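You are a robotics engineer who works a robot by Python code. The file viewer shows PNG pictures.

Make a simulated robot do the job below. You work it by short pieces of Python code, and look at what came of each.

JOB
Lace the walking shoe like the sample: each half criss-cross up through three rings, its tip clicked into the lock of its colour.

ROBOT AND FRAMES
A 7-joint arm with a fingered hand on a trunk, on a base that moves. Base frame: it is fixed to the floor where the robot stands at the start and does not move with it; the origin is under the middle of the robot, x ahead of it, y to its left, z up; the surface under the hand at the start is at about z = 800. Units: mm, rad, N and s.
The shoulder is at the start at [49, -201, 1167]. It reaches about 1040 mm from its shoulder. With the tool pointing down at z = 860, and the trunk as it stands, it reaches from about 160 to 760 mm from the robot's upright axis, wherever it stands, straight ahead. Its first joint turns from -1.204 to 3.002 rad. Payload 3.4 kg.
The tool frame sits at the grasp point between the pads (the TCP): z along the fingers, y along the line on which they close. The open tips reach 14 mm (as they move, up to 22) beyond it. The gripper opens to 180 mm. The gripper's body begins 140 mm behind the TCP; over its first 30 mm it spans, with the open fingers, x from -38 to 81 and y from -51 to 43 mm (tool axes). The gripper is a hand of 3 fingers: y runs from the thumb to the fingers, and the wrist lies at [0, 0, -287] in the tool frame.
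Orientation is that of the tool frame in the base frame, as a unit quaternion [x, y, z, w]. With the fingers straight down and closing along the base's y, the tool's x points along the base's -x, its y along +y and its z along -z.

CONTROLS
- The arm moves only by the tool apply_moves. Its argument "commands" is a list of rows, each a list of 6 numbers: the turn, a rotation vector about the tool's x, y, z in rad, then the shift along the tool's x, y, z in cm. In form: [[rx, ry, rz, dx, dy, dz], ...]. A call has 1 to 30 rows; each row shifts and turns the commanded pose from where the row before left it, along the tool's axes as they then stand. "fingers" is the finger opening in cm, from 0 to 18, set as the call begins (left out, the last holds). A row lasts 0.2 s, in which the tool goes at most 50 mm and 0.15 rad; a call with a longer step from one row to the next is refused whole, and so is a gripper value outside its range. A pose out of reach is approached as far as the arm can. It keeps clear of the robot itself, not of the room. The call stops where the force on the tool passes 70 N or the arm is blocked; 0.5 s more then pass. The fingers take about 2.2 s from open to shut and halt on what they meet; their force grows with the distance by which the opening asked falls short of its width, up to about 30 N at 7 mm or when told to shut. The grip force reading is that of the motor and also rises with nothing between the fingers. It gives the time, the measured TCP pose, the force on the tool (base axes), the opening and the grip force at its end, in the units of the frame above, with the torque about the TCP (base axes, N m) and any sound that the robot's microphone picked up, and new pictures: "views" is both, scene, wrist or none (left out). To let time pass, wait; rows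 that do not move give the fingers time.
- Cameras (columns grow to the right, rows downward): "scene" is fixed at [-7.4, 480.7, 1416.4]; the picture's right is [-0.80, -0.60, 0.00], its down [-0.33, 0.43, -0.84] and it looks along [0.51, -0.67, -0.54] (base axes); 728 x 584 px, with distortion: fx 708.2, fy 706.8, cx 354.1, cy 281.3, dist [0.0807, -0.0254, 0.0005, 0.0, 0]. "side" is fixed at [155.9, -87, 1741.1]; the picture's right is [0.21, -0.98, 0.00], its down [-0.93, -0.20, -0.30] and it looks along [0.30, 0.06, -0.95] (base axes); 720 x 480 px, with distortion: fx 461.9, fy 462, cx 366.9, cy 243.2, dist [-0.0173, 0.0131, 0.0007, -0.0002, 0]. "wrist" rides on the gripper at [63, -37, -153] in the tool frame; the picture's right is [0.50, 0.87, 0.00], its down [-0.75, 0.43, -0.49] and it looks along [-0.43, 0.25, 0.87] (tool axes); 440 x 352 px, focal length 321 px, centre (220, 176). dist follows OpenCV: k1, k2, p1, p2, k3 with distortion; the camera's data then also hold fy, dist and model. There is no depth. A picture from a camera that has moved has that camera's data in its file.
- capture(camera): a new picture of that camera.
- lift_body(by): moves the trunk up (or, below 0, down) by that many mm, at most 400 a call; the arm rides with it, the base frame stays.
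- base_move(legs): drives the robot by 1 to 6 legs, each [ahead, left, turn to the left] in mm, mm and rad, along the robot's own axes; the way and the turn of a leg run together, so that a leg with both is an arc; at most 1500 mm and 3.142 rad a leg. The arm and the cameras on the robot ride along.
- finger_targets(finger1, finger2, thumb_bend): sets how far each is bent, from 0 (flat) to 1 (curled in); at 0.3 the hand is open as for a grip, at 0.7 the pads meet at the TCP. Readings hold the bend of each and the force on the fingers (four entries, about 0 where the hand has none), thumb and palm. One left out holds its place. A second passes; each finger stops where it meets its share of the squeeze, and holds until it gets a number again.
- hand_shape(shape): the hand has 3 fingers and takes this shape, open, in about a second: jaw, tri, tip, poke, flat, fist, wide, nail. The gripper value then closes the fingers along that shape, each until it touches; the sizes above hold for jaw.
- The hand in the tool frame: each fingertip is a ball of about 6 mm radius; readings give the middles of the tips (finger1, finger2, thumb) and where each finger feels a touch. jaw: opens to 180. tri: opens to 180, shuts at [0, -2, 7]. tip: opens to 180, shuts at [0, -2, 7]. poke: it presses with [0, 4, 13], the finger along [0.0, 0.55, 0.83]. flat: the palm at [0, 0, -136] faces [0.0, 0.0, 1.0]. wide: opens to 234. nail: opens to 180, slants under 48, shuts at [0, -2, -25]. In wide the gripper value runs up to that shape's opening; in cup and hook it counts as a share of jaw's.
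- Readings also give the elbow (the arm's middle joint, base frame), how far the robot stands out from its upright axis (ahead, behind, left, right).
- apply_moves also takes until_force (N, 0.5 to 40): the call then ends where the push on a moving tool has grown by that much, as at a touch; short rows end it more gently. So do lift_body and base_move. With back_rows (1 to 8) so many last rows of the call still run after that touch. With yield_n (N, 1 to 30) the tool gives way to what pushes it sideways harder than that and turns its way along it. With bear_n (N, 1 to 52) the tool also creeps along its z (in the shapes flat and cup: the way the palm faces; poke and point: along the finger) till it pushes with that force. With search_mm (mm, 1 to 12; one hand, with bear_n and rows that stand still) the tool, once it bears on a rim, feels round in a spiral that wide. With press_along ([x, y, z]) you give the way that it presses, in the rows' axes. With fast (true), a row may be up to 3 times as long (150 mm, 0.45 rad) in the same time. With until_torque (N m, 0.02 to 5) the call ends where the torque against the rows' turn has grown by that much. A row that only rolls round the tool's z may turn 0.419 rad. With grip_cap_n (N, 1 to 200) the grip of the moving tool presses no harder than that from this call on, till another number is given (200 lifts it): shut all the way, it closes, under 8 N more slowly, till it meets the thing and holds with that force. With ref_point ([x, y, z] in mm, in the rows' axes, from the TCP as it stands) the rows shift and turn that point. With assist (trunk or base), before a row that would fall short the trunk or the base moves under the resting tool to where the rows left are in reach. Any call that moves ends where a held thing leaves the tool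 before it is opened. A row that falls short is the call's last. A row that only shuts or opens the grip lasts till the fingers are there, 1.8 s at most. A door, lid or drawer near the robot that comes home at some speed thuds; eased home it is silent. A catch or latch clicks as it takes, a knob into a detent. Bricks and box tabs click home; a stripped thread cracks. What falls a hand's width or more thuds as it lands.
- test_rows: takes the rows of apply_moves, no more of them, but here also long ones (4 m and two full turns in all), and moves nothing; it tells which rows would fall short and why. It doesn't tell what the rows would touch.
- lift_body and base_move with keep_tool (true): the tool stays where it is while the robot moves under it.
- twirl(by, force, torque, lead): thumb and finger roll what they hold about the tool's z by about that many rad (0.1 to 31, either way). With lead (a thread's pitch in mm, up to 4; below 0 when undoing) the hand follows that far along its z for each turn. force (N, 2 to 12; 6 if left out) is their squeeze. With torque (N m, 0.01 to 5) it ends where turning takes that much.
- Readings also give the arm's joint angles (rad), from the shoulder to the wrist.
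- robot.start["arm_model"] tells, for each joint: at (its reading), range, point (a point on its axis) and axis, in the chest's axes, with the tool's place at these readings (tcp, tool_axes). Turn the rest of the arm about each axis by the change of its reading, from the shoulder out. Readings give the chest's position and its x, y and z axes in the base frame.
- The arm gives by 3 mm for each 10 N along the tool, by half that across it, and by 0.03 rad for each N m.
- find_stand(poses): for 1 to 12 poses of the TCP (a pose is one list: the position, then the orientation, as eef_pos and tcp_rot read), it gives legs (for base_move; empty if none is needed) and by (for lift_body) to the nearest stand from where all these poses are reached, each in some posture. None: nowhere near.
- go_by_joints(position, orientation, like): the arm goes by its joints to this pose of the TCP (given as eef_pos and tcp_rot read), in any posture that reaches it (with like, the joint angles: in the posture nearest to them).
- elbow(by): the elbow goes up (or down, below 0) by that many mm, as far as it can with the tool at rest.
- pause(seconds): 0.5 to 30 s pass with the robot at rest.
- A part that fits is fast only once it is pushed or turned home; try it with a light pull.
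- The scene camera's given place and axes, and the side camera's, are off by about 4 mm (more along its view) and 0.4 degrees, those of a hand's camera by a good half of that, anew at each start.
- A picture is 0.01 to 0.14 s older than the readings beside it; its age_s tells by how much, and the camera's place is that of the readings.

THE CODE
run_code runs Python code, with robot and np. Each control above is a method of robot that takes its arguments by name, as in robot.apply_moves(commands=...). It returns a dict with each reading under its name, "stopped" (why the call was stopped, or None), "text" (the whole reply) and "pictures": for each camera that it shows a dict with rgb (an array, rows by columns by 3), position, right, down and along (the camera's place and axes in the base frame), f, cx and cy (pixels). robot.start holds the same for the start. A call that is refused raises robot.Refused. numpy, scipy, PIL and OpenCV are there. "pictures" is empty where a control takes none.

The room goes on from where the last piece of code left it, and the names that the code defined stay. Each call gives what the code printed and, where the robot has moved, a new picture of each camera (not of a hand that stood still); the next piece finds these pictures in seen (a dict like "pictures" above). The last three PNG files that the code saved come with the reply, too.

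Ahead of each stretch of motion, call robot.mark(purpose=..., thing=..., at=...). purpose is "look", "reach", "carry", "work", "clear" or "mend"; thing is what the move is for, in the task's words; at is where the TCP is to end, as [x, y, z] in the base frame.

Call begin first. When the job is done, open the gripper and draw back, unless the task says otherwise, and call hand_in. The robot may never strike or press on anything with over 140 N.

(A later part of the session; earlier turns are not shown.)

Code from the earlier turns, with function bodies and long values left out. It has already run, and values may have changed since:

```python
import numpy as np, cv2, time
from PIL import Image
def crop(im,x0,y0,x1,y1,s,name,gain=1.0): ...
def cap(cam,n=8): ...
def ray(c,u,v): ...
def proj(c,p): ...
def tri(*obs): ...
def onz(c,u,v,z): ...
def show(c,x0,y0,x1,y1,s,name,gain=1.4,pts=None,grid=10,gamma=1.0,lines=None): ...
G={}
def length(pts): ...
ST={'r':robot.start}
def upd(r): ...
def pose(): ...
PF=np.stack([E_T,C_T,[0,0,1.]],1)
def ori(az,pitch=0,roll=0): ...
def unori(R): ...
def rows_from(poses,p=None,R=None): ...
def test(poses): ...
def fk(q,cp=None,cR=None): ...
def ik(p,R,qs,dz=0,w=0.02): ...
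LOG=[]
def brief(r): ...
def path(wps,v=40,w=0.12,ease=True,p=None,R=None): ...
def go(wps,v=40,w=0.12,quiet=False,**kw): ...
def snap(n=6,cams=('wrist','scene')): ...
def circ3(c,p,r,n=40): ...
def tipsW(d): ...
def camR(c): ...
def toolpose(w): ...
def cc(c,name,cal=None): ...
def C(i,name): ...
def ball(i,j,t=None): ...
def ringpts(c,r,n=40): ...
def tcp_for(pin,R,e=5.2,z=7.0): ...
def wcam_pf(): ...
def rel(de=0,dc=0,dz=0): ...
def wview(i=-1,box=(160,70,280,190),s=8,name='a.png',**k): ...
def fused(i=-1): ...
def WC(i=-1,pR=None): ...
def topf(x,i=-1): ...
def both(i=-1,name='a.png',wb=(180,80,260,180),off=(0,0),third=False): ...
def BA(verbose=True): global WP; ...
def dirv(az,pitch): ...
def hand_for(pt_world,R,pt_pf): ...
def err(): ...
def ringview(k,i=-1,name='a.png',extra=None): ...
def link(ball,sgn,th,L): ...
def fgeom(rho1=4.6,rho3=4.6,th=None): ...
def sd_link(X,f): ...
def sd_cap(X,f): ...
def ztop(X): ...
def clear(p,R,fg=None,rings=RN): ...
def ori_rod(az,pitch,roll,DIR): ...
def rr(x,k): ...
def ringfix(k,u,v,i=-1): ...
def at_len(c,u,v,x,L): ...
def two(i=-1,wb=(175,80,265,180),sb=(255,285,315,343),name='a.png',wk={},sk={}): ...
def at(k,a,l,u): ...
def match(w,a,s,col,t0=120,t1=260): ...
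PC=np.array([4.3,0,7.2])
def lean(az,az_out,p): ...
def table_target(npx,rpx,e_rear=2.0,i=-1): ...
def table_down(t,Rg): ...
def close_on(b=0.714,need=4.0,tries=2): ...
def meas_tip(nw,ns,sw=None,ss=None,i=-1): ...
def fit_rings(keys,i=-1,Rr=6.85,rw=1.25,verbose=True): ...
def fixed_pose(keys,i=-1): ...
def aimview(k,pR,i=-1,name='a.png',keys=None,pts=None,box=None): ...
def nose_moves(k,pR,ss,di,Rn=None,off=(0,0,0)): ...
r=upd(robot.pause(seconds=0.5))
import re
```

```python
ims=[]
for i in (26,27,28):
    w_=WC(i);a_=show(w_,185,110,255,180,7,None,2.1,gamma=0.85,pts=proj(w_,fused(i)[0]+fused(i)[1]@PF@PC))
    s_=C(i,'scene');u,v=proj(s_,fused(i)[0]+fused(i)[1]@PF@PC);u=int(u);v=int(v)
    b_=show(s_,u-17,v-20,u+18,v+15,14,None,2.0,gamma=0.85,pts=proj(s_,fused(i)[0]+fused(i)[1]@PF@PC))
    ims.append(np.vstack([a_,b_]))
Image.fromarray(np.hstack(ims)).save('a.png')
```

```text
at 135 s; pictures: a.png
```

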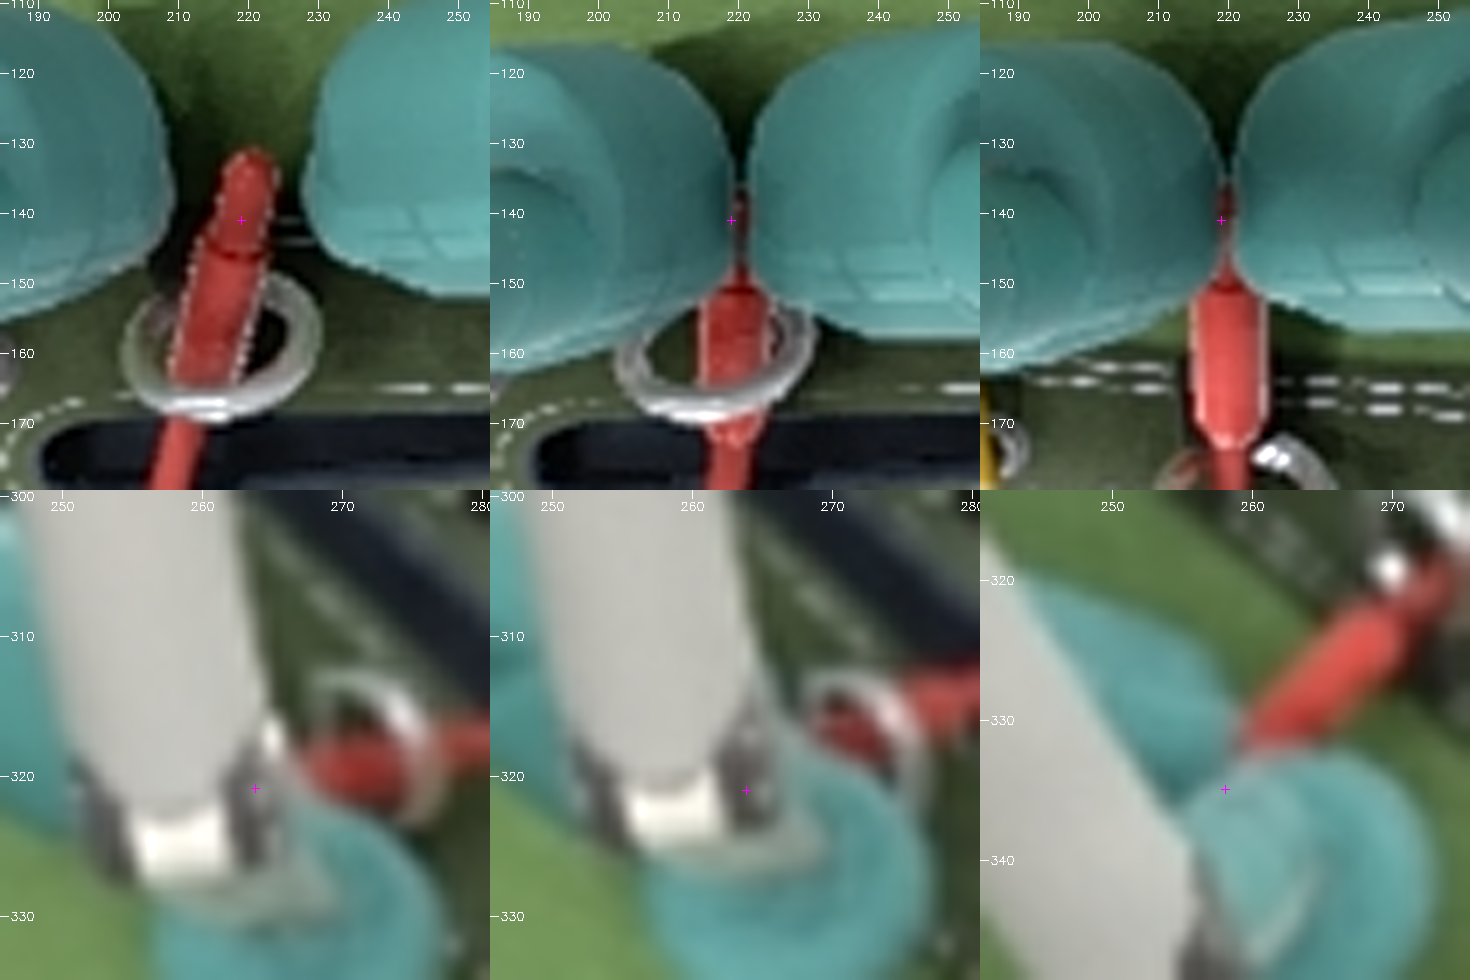

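```python
pR=fixed_pose(['R1','R2','L1','L2','L3']);E0=pR[0]-pose()[0];p,R=pose()
BC=np.array([3.3,0.4,7.2]);print(rr(pR[0]+R@PF@BC,'R2'))
wp=[hand_for(at('R2',*o)-E0,R_,BC) for o,R_ in (((2,-12,-2.5),R),((3,-17,-3),R),((3.8,-21,-1),R),((3.8,-21.5,8),ori(280,10,13)),((2,-14,20),ori(279,4,14)),((-1,3,22),ori(279,0,14)),((-4,19,17),ori(279,-2,14)))]
robot.mark(purpose='mend',thing='red tip in second right ring',at=[float(x) for x in wp[-1][0]])
poses=wp[:3]+path(wp[3:],10,0.1,p=wp[2][0],R=wp[2][1])
r=upd(robot.apply_moves(commands=rows_from(poses)));brief(r)
snap(6,('wrist','scene'))
pR=fixed_pose(['R1','R2','R3']);w=WC(-1,pR);u,v=proj(w,G['R2'])
show(w,u-75,v-40,u+75,v+50,8,'a.png',2.2,gamma=0.85,lines=[proj(w,ringpts(G[k],6.85)) for k in ('R1','R2','R3')])
s=C(-1,'scene');show(s,250,265,305,320,16,'b.png',2.0,gamma=0.85,lines=[proj(s,ringpts(G['R2'],6.85))])
```

```text
rings seen shifted by (cam) [ 0.14  0.69 -0.16] world [-0.31  0.35  0.54] score 122.6
[ 1.42 -8.28 -1.33]
t 137.3 stop None pos [517.9 -39.8 938.6] ori [279.07  -1.87  14.  ] F [0.2, 0.5, -0.3] w 0.1 bend [0.7, 0.18, 0.7] ff [0.0, 0.0, 0.1, 0.0, 0.1, 0.0]
   tips [[5.4, 3.0, 6.5], [-99.2, 57.3, 0.1], [0.6, -5.9, 7.5]] q [ 1.41  0.56 -1.89  2.08  0.98 -1.31 -1.13]
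    joints allow a turn about the tool's z of: [5.585, -2.094]
snap 62
rings seen shifted by (cam) [ 0.6 -0.5 -0.2] world [-0.47 -0.62 -0.2 ] score 114.2
at 137 s; pictures: scene, wrist, side, a.png, b.png
```

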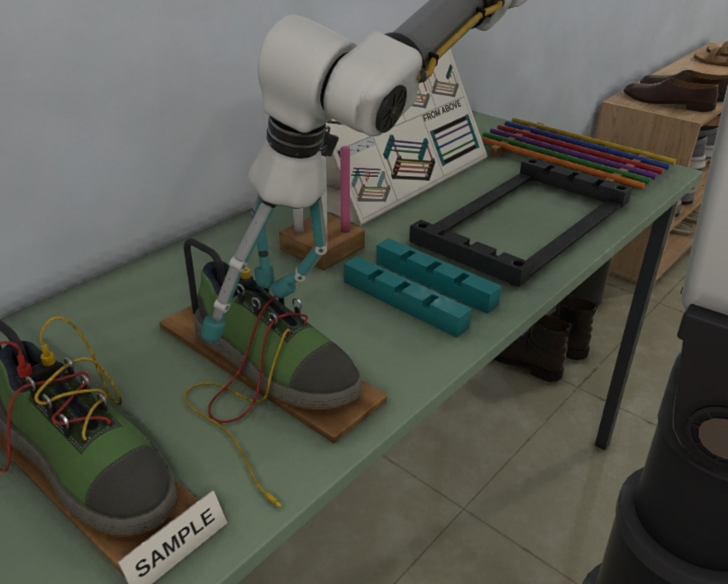

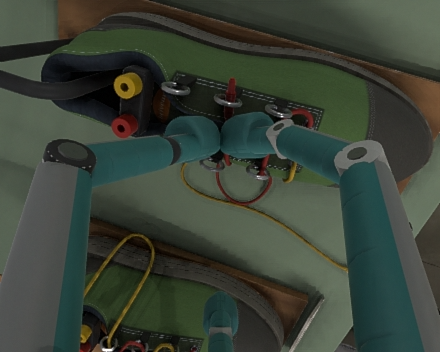

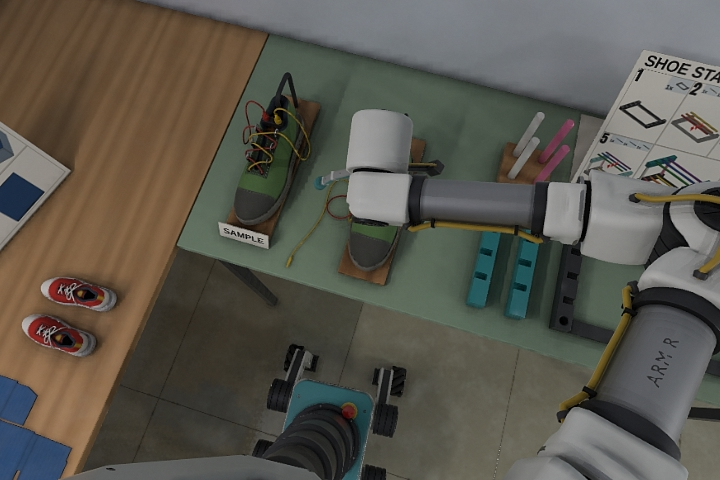

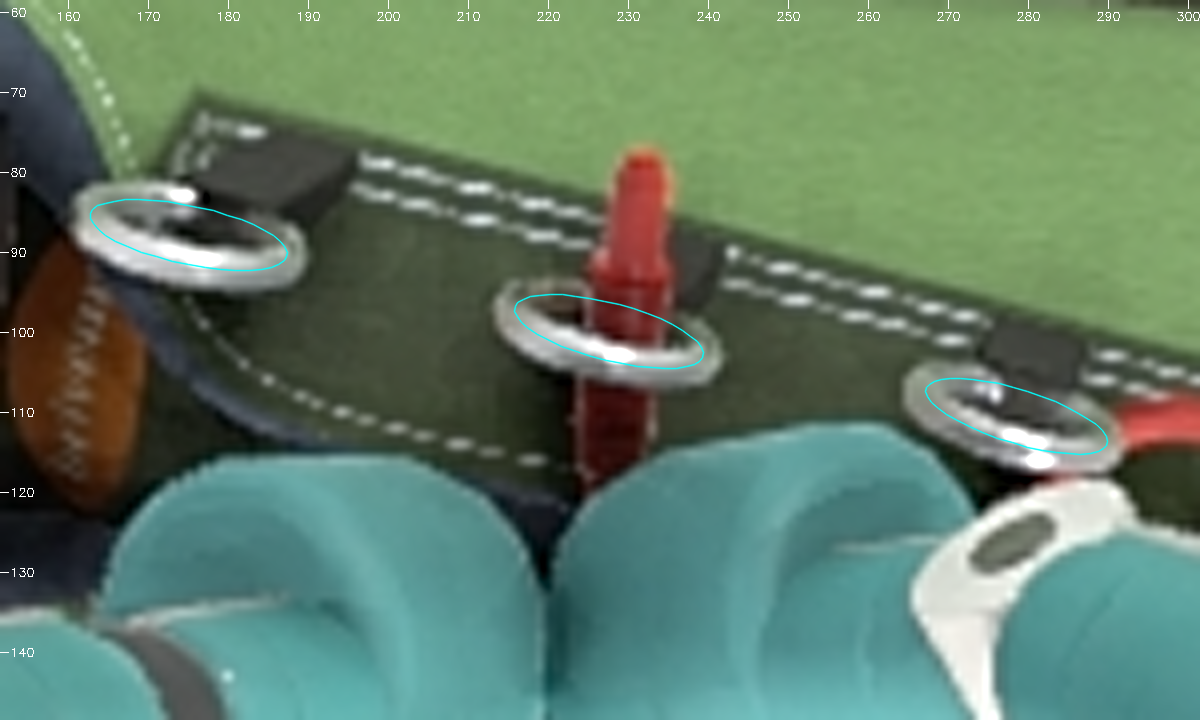

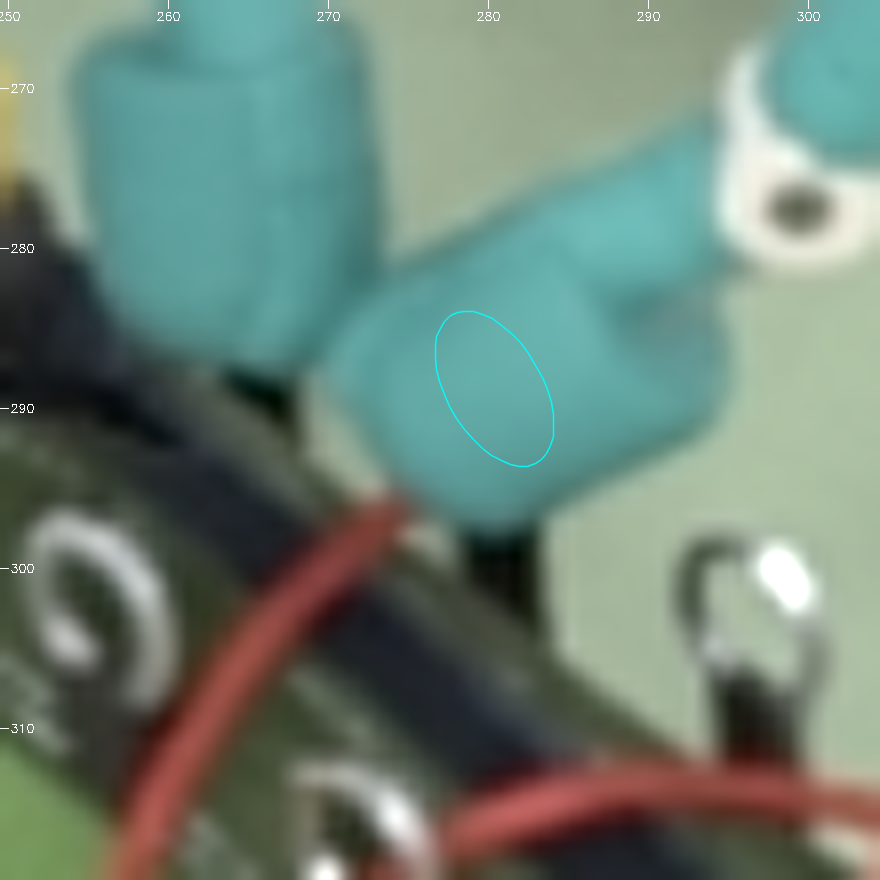

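```python
for name,uv in (('nose',(232,77.2)),('step',(230.2,91.5)),('rear',(227.8,119.5))):
    for dz in (0,-2,-4):
        x=onz(w,*uv,G['R2'][2]+dz);print(name,dz,rr(x,'R2'))
print(rr(pR[0]+pR[1]@PF@BC,'R2'), rr(fixed_pose(['R1','R2','R3'],57)[0]+fused(57)[1]@PF@np.array([1.9,0.4,6.7]),'R2'))
```

```text
nose 0 [  0.72 -12.71   0.  ]
nose -2 [  1.04 -12.25  -2.  ]
nose -4 [  1.36 -11.79  -4.  ]
step 0 [-0.24 -4.94  0.  ]
step -2 [ 0.07 -4.39 -2.  ]
step -4 [ 0.38 -3.84 -4.  ]
rear 0 [-2.88 11.09  0.  ]
rear -2 [-2.6  11.82 -2.  ]
rear -4 [-2.32 12.55 -4.  ]
rings seen shifted by (cam) [-0.42 -0.62 -0.18] world [ 0.54 -0.56 -0.02] score 62.4
[-4.12 19.09 16.78] [-2.84 12.87  2.62]
at 137 s; pictures: none, as the robot has not moved
```

```python
E0=pR[0]-pose()[0];Rp=ori(277,-2,14);BC=np.array([3.0,0.4,7.0])
wp=[hand_for(at('R2',*o)-E0,Rp,BC) for o in ((-3.9,20,10),(-3.8,20,4),(-3.6,18.5,1.2),(-3.1,15.5,1.0),(-2.7,12.5,1.1),(-2.4,10.0,1.3))]
robot.mark(purpose='mend',thing='red tip in second right ring',at=[float(x) for x in wp[-1][0]])
r=upd(robot.apply_moves(commands=rows_from(wp),until_force=2.5));brief(r)
snap(6,('wrist','scene'))
pR=fixed_pose(['R1','R2','R3']);w=WC(-1,pR);u,v=proj(w,G['R2'])
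show(w,u-75,v-40,u+75,v+50,8,'a.png',2.2,gamma=0.85,lines=[proj(w,ringpts(G[k],6.85)) for k in ('R1','R2','R3')])
print(rr(pR[0]+pR[1]@PF@BC,'R2'))
```

```text
t 139.0 stop None pos [520.7 -48.6 924.1] ori [277.03  -2.29  14.23] F [0.7, -0.2, 0.1] w 0.1 bend [0.7, 0.18, 0.7] ff [0.1, 0.0, 0.1, 0.0, 0.0, 0.0]
   tips [[5.4, 3.0, 6.5], [-99.2, 57.3, 0.1], [0.6, -5.9, 7.5]] q [ 1.38  0.57 -1.9   2.06  0.95 -1.3  -1.1 ]
    joints allow a turn about the tool's z of: [5.585, -2.269]
snap 63
rings seen shifted by (cam) [-0.55 -0.25  0.01] world [ 0.58 -0.14  0.02] score 45.7
[-2.07 10.37  1.66]
at 139 s; pictures: scene, wrist, side, a.png
```

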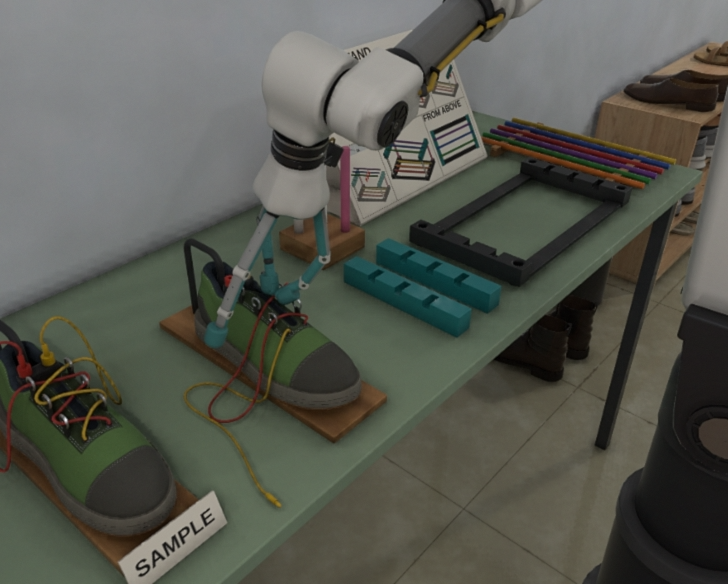

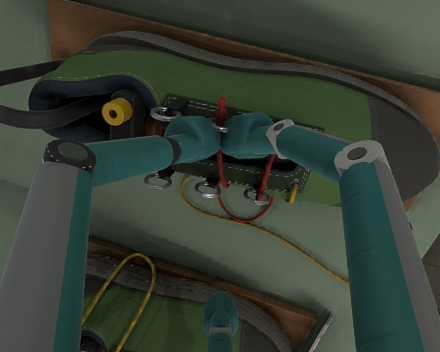

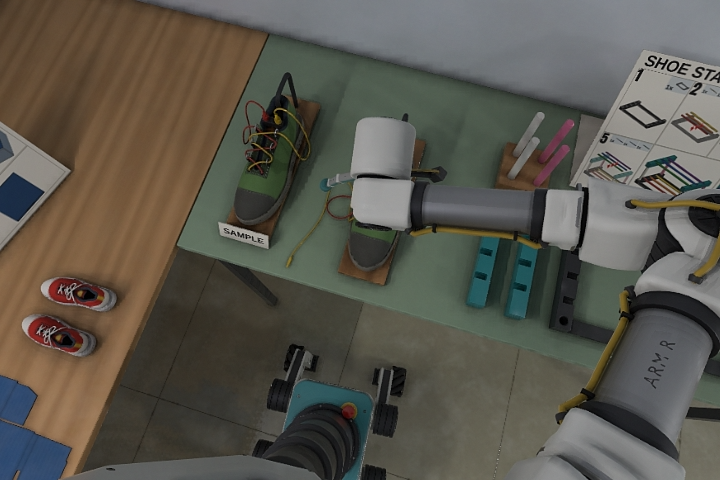

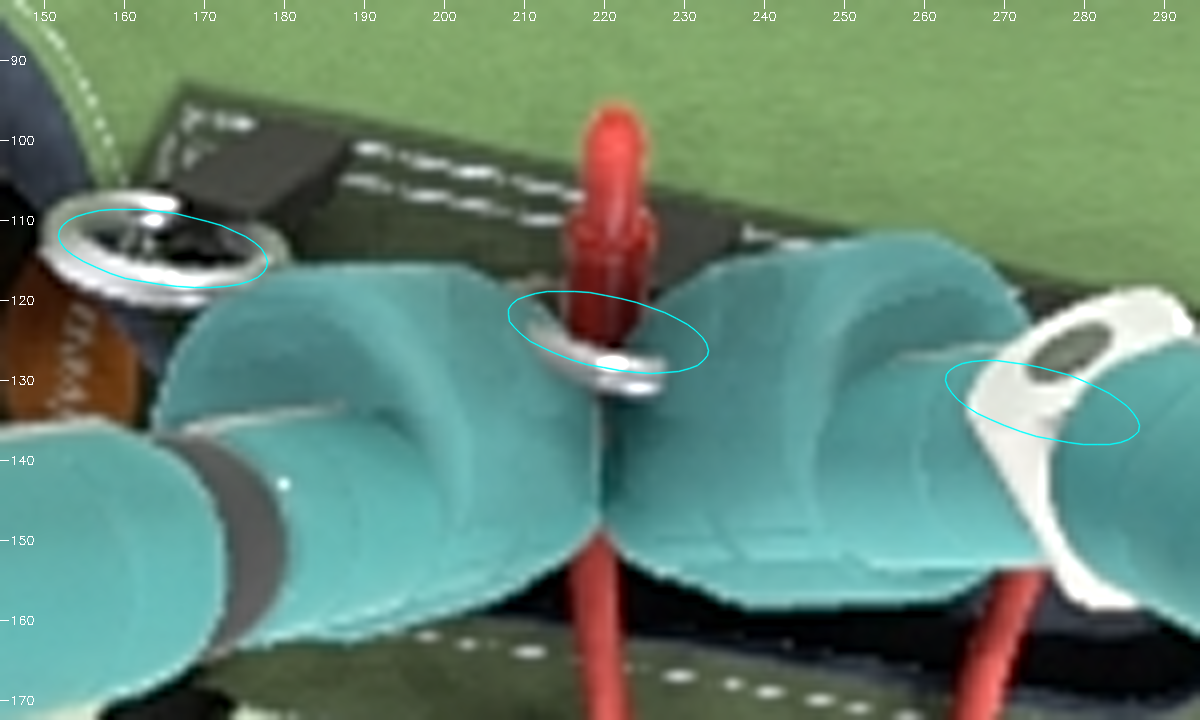

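```python
E0=pR[0]-pose()[0];Rh=ori(277,0,14)
w0=[hand_for(at('R2',-2.0,9.3,1.6)-E0,Rp,BC),hand_for(at('R2',-2.0,9.3,1.6)-E0,Rp,BC)]
wp=[hand_for(at('R2',-2.6,12,6)-E0,Rp,BC),hand_for(at('R2',-2.6,11,19)-E0,Rp,BC),hand_for(at('R2',-1.5,0,21)-E0,Rh,BC),hand_for(at('R2',-1.5,-8,18)-E0,Rh,BC)]
robot.mark(purpose='reach',thing='red tip outside second right ring',at=[float(x) for x in wp[-1][0]])
r=upd(robot.apply_moves(commands=rows_from(w0+path(wp,10,0.08,p=w0[-1][0],R=Rp))))
r=upd(robot.finger_targets(finger1=0.67,thumb_bend=0.67));brief(r)
snap(6,('wrist','scene'))
pR=fixed_pose(['R1','R2','R3','L1','L2','L3'])
w=WC(-1,pR);u,v=proj(w,G['R2'])
show(w,u-45,v-45,u+45,v+35,12,'a.png',2.2,gamma=0.85,lines=[proj(w,ringpts(G[k],6.85)) for k in ('R1','R2','R3')])
s=C(-1,'scene');show(s,265,270,300,305,26,'b.png',2.0,gamma=0.85,lines=[proj(s,ringpts(G['R2'],6.85))])
```

```text
t 141.7 stop None pos [520.6 -67.8 941. ] ori [276.99  -0.07  13.51] F [-0.6, -0.5, 0.2] w 7.9 bend [0.67, 0.18, 0.67] ff [0.0, 0.1, 0.1, 0.1, 0.0, 0.1]
   tips [[11.4, 7.3, 7.6], [-99.2, 57.3, 0.1], [0.3, -12.4, 7.4]] q [ 1.42  0.65 -1.9   2.11  0.99 -1.26 -1.13]
    mean force: [-0.27, -0.13, -0.15]
snap 64
rings seen shifted by (cam) [-1.5   0.01 -0.67] world [ 1.35 -0.16  0.92] score 111.9
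at 142 s; pictures: scene, wrist, side, a.png, b.png
```

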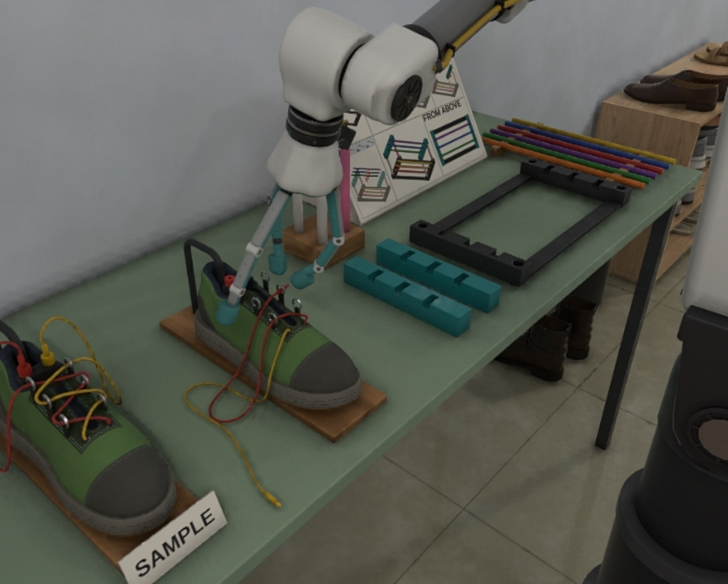

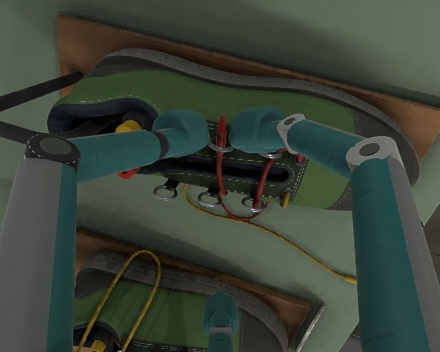

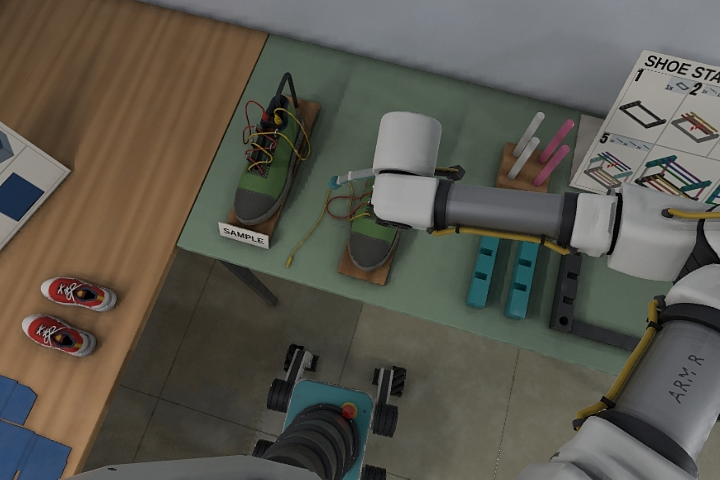

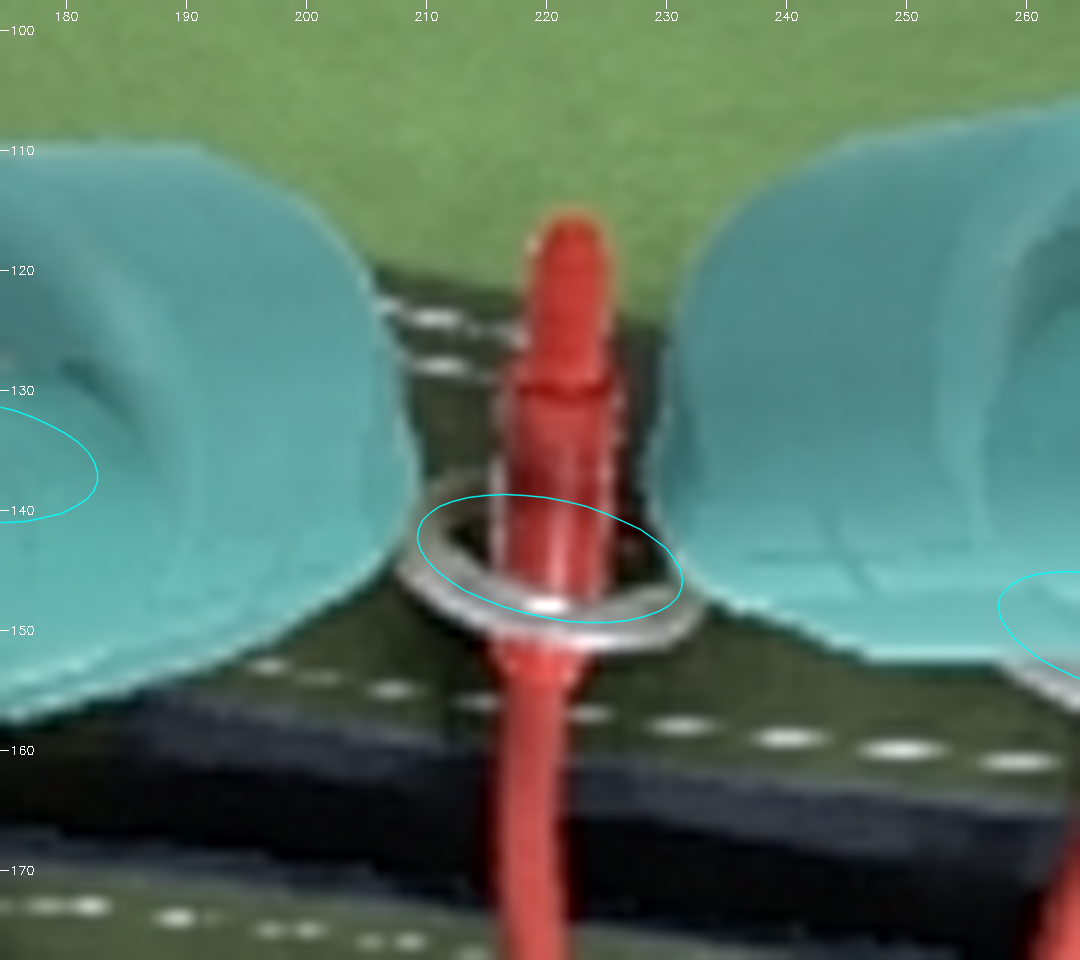

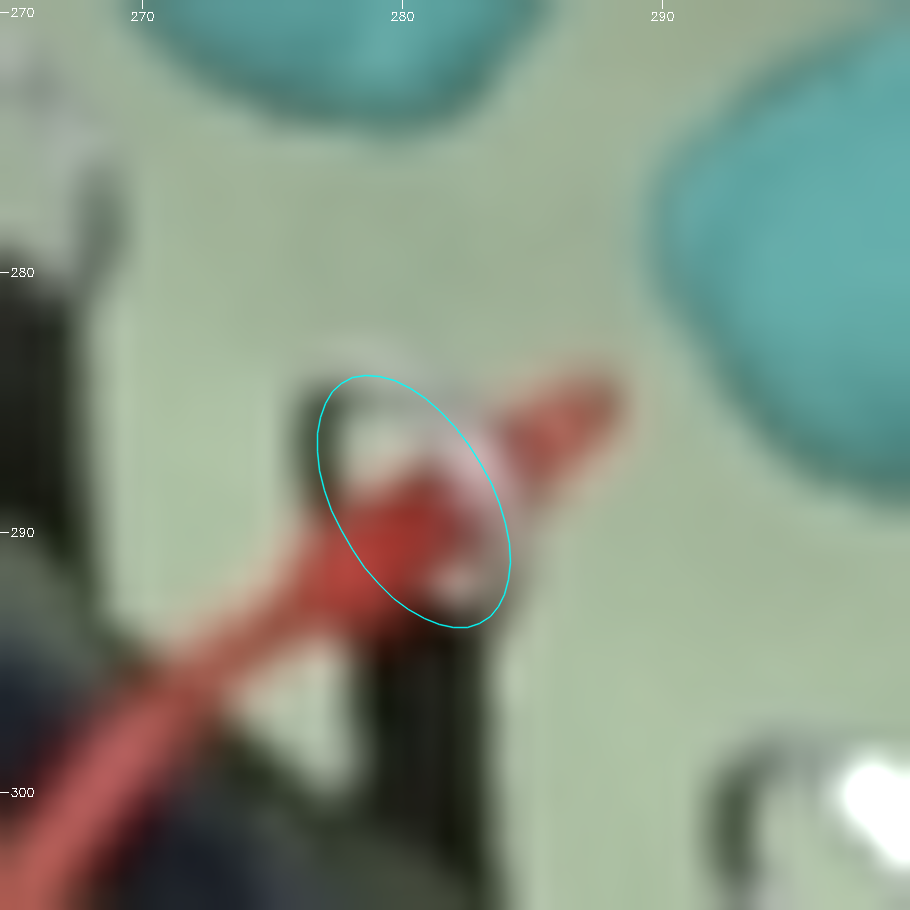

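```python
n,e=tri((w,222,115.3),(s,288.2,284.4));print('nose',rr(n,'R2'),e)
b,e=tri((w,219.3,154),(s,277.2,292.2));print('rear',rr(b,'R2'),e,np.linalg.norm(n-b))
dr=(n-b)/np.linalg.norm(n-b);print(np.degrees(np.arctan2(dr[1],dr[0]))%360,np.degrees(np.arcsin(dr[2])))
gp=n-6.0*dr;print('grip',rr(gp,'R2'))
PG=np.array([4.4,0.2,8.3])
for az,pit,ro in ((274,6,13),(274,10,13),(274,14,13)):
    p_,R_=hand_for(gp,ori(az,pit,ro),PG)
    print(az,pit,ro,[{k:v[0] for k,v in clear(p_,R_,fg=fgeom(x,x),rings=['R1','R2','R3']).items()} for x in (13,6.5)])
```

```text
nose [  3.06 -16.83  -2.8 ] [0.1, 0.1]
rear [-0.86  7.11 -1.1 ] [0.5, 0.5] 24.316758228310082
275.2955466153698 -4.01480238410043
grip [  2.09 -10.92  -2.38]
274 6 13 [{'R1': 12.9, 'R2': 6.0, 'R3': 7.8, 'top': 12.7}, {'R1': 14.3, 'R2': 1.9, 'R3': 9.1, 'top': 11.4}]
274 10 13 [{'R1': 12.8, 'R2': 6.3, 'R3': 8.2, 'top': 12.7}, {'R1': 14.4, 'R2': 2.1, 'R3': 9.5, 'top': 11.5}]
274 14 13 [{'R1': 12.7, 'R2': 6.5, 'R3': 8.5, 'top': 12.7}, {'R1': 14.6, 'R2': 2.3, 'R3': 9.9, 'top': 11.7}]
at 142 s; pictures: none, as the robot has not moved
```

```python
E0=pR[0]-pose()[0];Rh=ori(275.5,5,13)
tg=hand_for(gp-E0,Rh,PG)
wp=[(tg[0]+Rh@PF@np.array([0,0,-9.]),Rh),tg]
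robot.mark(purpose='reach',thing='red tip outside second right ring',at=[float(x) for x in tg[0]])
r=go(wp,v=6,until_force=2.5)
snap(6,('wrist','scene'))
pR=fixed_pose(['R1','R2','R3','L1','L2','L3']);w=WC(-1,pR);u,v=proj(w,G['R2'])
show(w,u-45,v-45,u+45,v+35,12,'a.png',2.2,gamma=0.85,lines=[proj(w,ringpts(G[k],6.85)) for k in ('R1','R2','R3')],pts=proj(w,np.array([n,gp,pR[0]+pR[1]@PF@PG])))
s=C(-1,'scene');show(s,265,270,305,305,24,'b.png',2.0,gamma=0.85,pts=proj(s,np.array([pR[0]+pR[1]@np.array(t) for t in ST['r']['fingertips']])[[0,2]]))
print('grip pt in pinch frame',(gp-pR[0])@pR[1]@PF,'nose',(n-pR[0])@pR[1]@PF)
```

```text
t 143.1 stop None pos [522.9 -70.4 923.3] ori [275.49   5.22  13.36] F [0.3, 0.3, 0.5] w 7.9 bend [0.67, 0.18, 0.67] ff [0.0, 0.0, 0.1, 0.0, 0.0, 0.1]
   tips [[11.4, 7.3, 7.6], [-99.2, 57.3, 0.1], [0.3, -12.4, 7.4]] q [ 1.37  0.7  -1.88  2.09  0.98 -1.15 -1.16]
    joints allow a turn about the tool's z of: [5.585, -2.094]
snap 65
rings seen shifted by (cam) [-0.45  0.47 -1.17] world [ 0.18 -0.27  1.3 ] score 164.1
grip pt in pinch frame [3.78 0.7  8.38] nose [9.78 0.69 8.25]
at 143 s; pictures: scene, wrist, side, a.png, b.png
```

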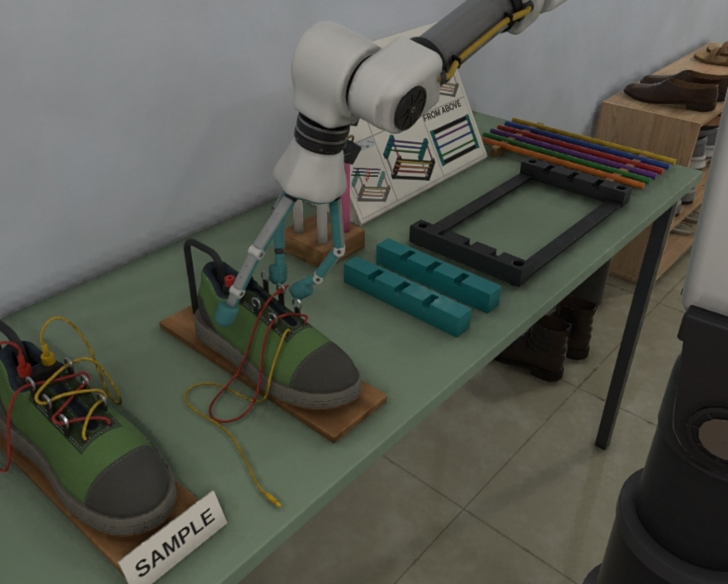

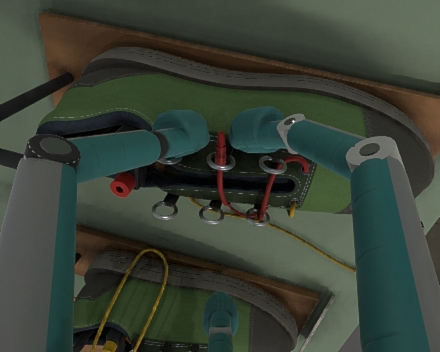

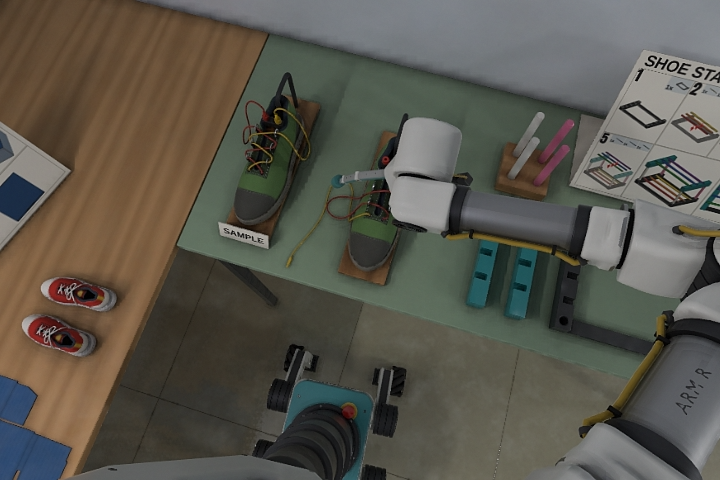

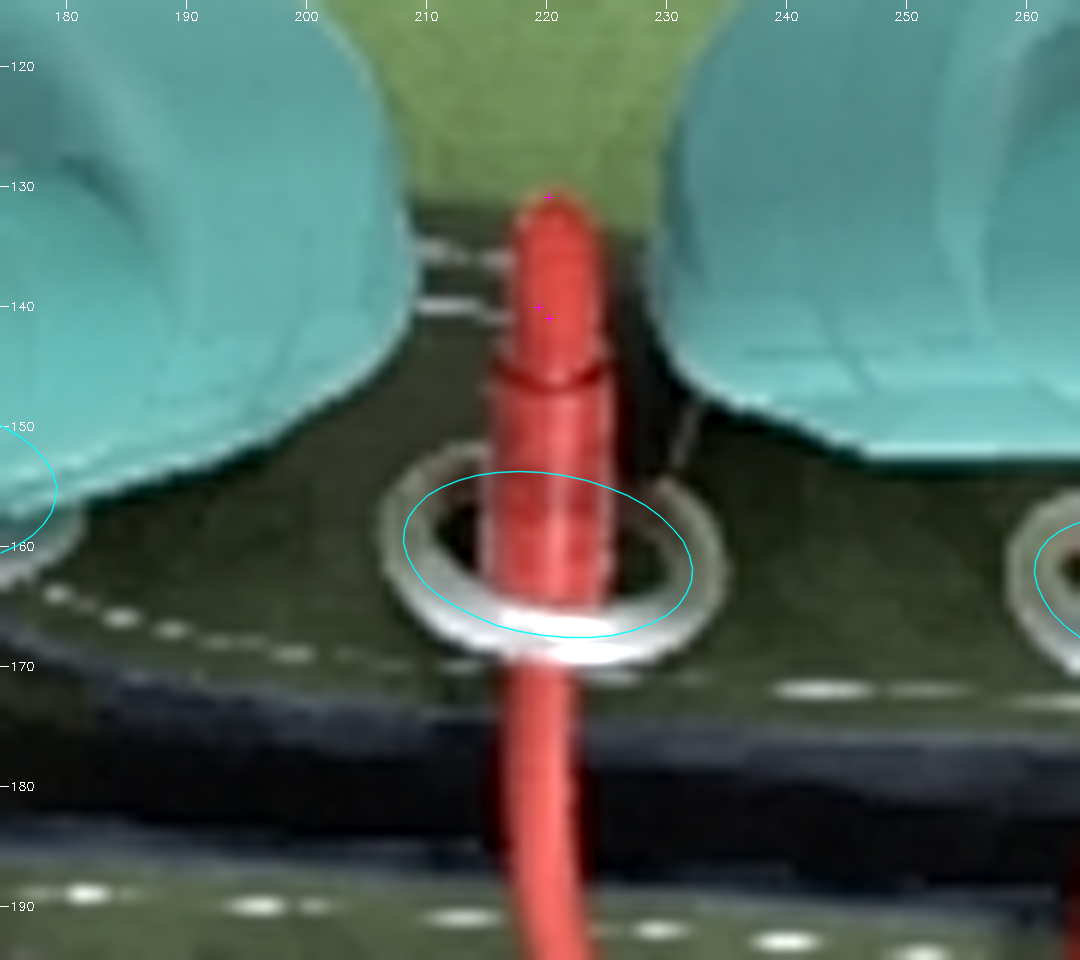

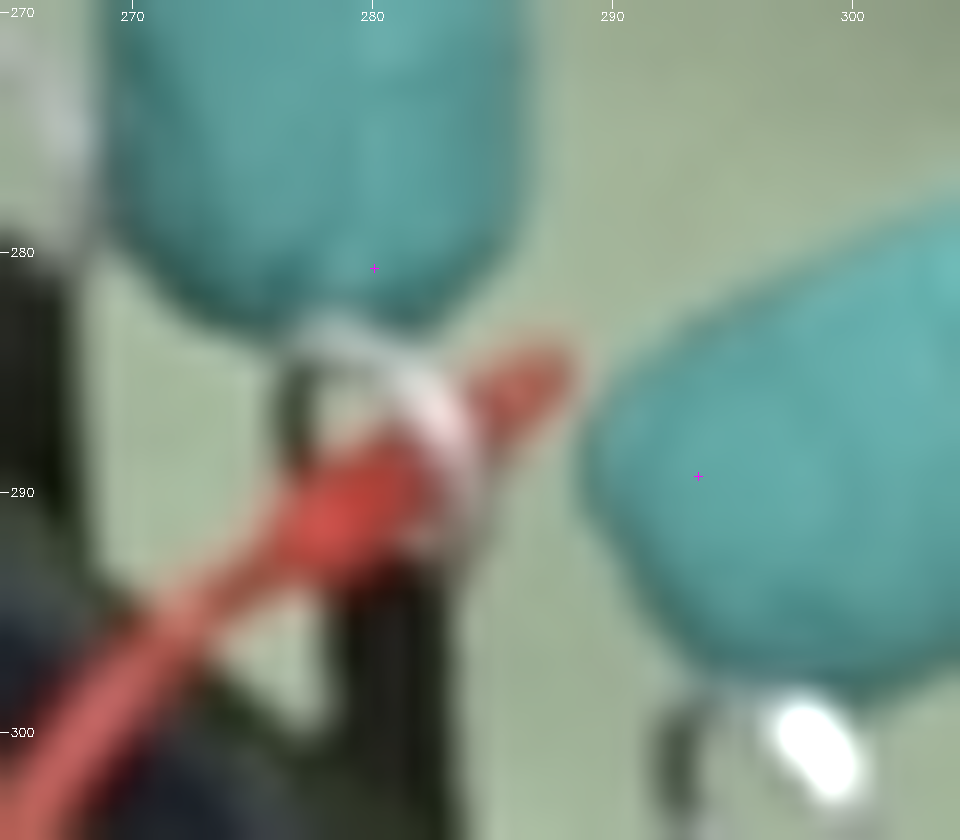

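```python
r=close_on(0.705,need=4.0)
snap(6,('wrist','scene'))
two(wb=(170,100,270,185),sb=(255,260,315,315))
```

```text
t 144.4 stop None pos [522.8 -70.3 923.4] ori [275.49   5.22  13.36] F [0.1, -0.3, 0.3] w 0.0 bend [0.71, 0.18, 0.71] ff [0.1, 0.0, 0.1, 0.0, 0.1, 0.1]
   tips [[4.5, -0.1, 6.2], [-99.2, 57.3, 0.1], [-0.2, -3.9, 6.5]] q [ 1.37  0.7  -1.88  2.09  0.98 -1.15 -1.16]
    mean force: [0.08, -0.13, -0.08]
t 145.4 stop None pos [522.8 -70.4 923.3] ori [275.49   5.22  13.36] F [0.2, 0.1, 0.1] w 0.0 bend [0.7, 0.18, 0.7] ff [0.0, 0.2, 0.0, 0.0, 0.0, 0.0]
   tips [[5.5, 2.7, 7.7], [-99.2, 57.3, 0.1], [-0.3, -5.5, 7.1]] q [ 1.37  0.7  -1.88  2.09  0.98 -1.15 -1.16]
    mean force: [-0.21, -0.17, 0.18]
[[   3.41    5.09    7.7 ]
 [-114.56    0.02    0.1 ]
 [   2.49   -4.91    7.1 ]]
snap 66
at 146 s; pictures: scene, wrist, side, a.png
```

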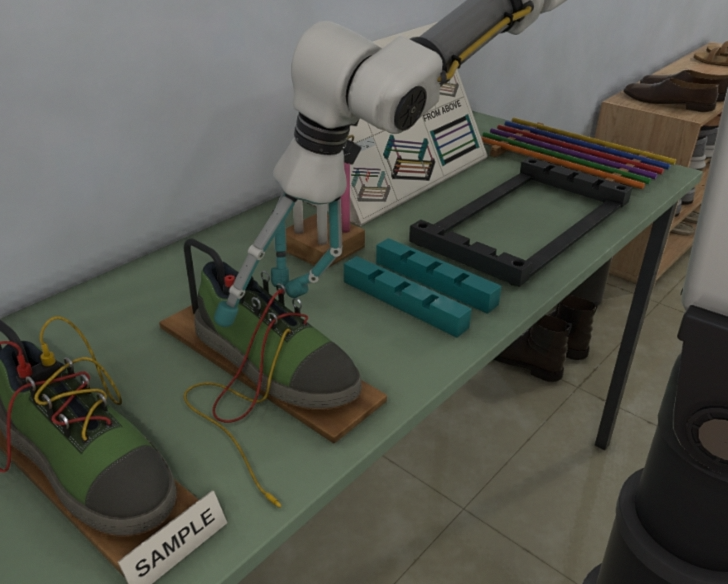

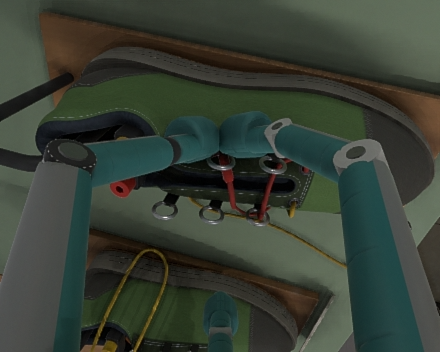

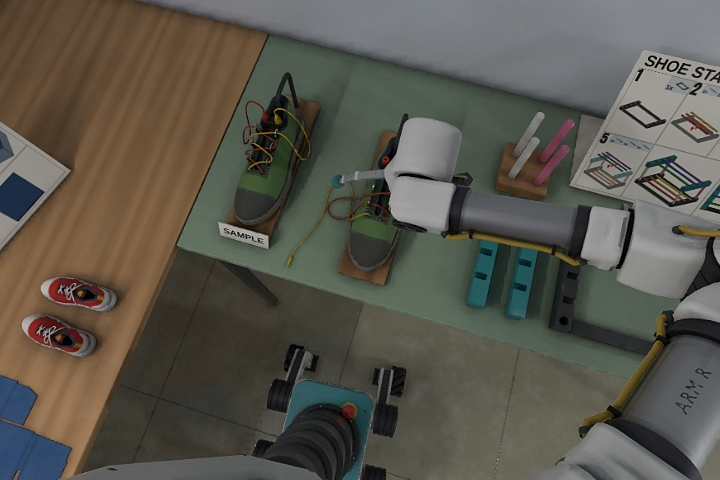

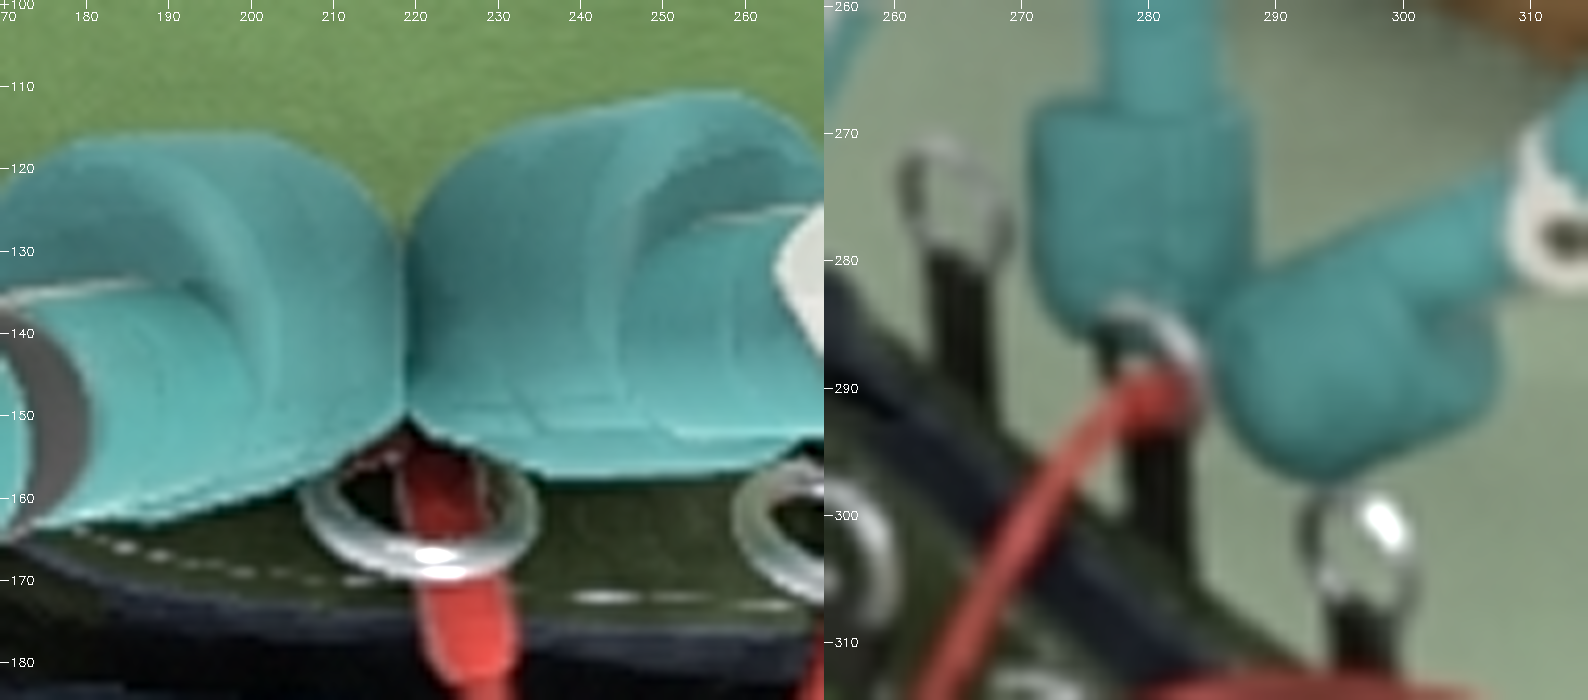

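```python
pR=fixed_pose(['R1','R2','L1','L2','L3']);w=WC(-1,pR);s=C(-1,'scene')
b,e=tri((w,228,183),(s,278.3,290.3));print('rear',rr(b,'R2'),e)
p,R=pose();Rh=ori(276,12,13)
wp=[(p+[0,-1.5,4],R),(p+[0,-1.5,12],R),(p+[-2.5,0,22],Rh)]
robot.mark(purpose='mend',thing='red tip in second right ring',at=[float(x) for x in wp[-1][0]])
r=go(wp,v=7,w=0.08,grip_cap_n=5,quiet=True)
r=upd(robot.finger_targets(finger1=0.672,thumb_bend=0.672,finger2=0.60));brief(r);print(np.array(r['fingertips'])@PF)
snap(6,('wrist','scene'))
pR=fixed_pose(['R1','R2','R3','L1','L2','L3'])
w=WC(-1,pR);u,v=proj(w,G['R2'])
show(w,u-45,v-35,u+45,v+65,10,'a.png',2.2,gamma=0.85,lines=[proj(w,ringpts(G[k],6.85)) for k in ('R1','R2','R3')])
s=C(-1,'scene');show(s,255,265,305,310,20,'b.png',2.0,gamma=0.85,lines=[proj(s,ringpts(G['R2'],6.85))])
```

```text
rings seen shifted by (cam) [-0.43  0.54 -0.89] world [ 0.18 -0.05  1.11] score 139.1
rear [-7.19  9.86  5.66] [0.2, 0.2]
t 149.1 stop None pos [521.  -69.5 945.7] ori [275.83  12.    13.06] F [0.4, 0.6, -0.3] w 7.8 bend [0.67, 0.32, 0.67] ff [0.1, 0.1, 0.0, 0.1, 0.0, 0.1]
   tips [[10.9, 6.4, 7.2], [-79.2, 45.8, 8.2], [-0.1, -12.7, 6.2]] q [ 1.38  0.79 -1.83  2.13  1.04 -1.06 -1.22]
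    mean force: [0.23, 0.1, 0.08]
[[  6.24  10.99   7.2 ]
 [-91.49   0.06   8.2 ]
 [  6.26 -11.05   6.2 ]]
snap 67
rings seen shifted by (cam) [-1.16  0.09 -0.29] world [ 1.08 -0.07  0.53] score 82.9
at 149 s; pictures: scene, wrist, side, a.png, b.png
```

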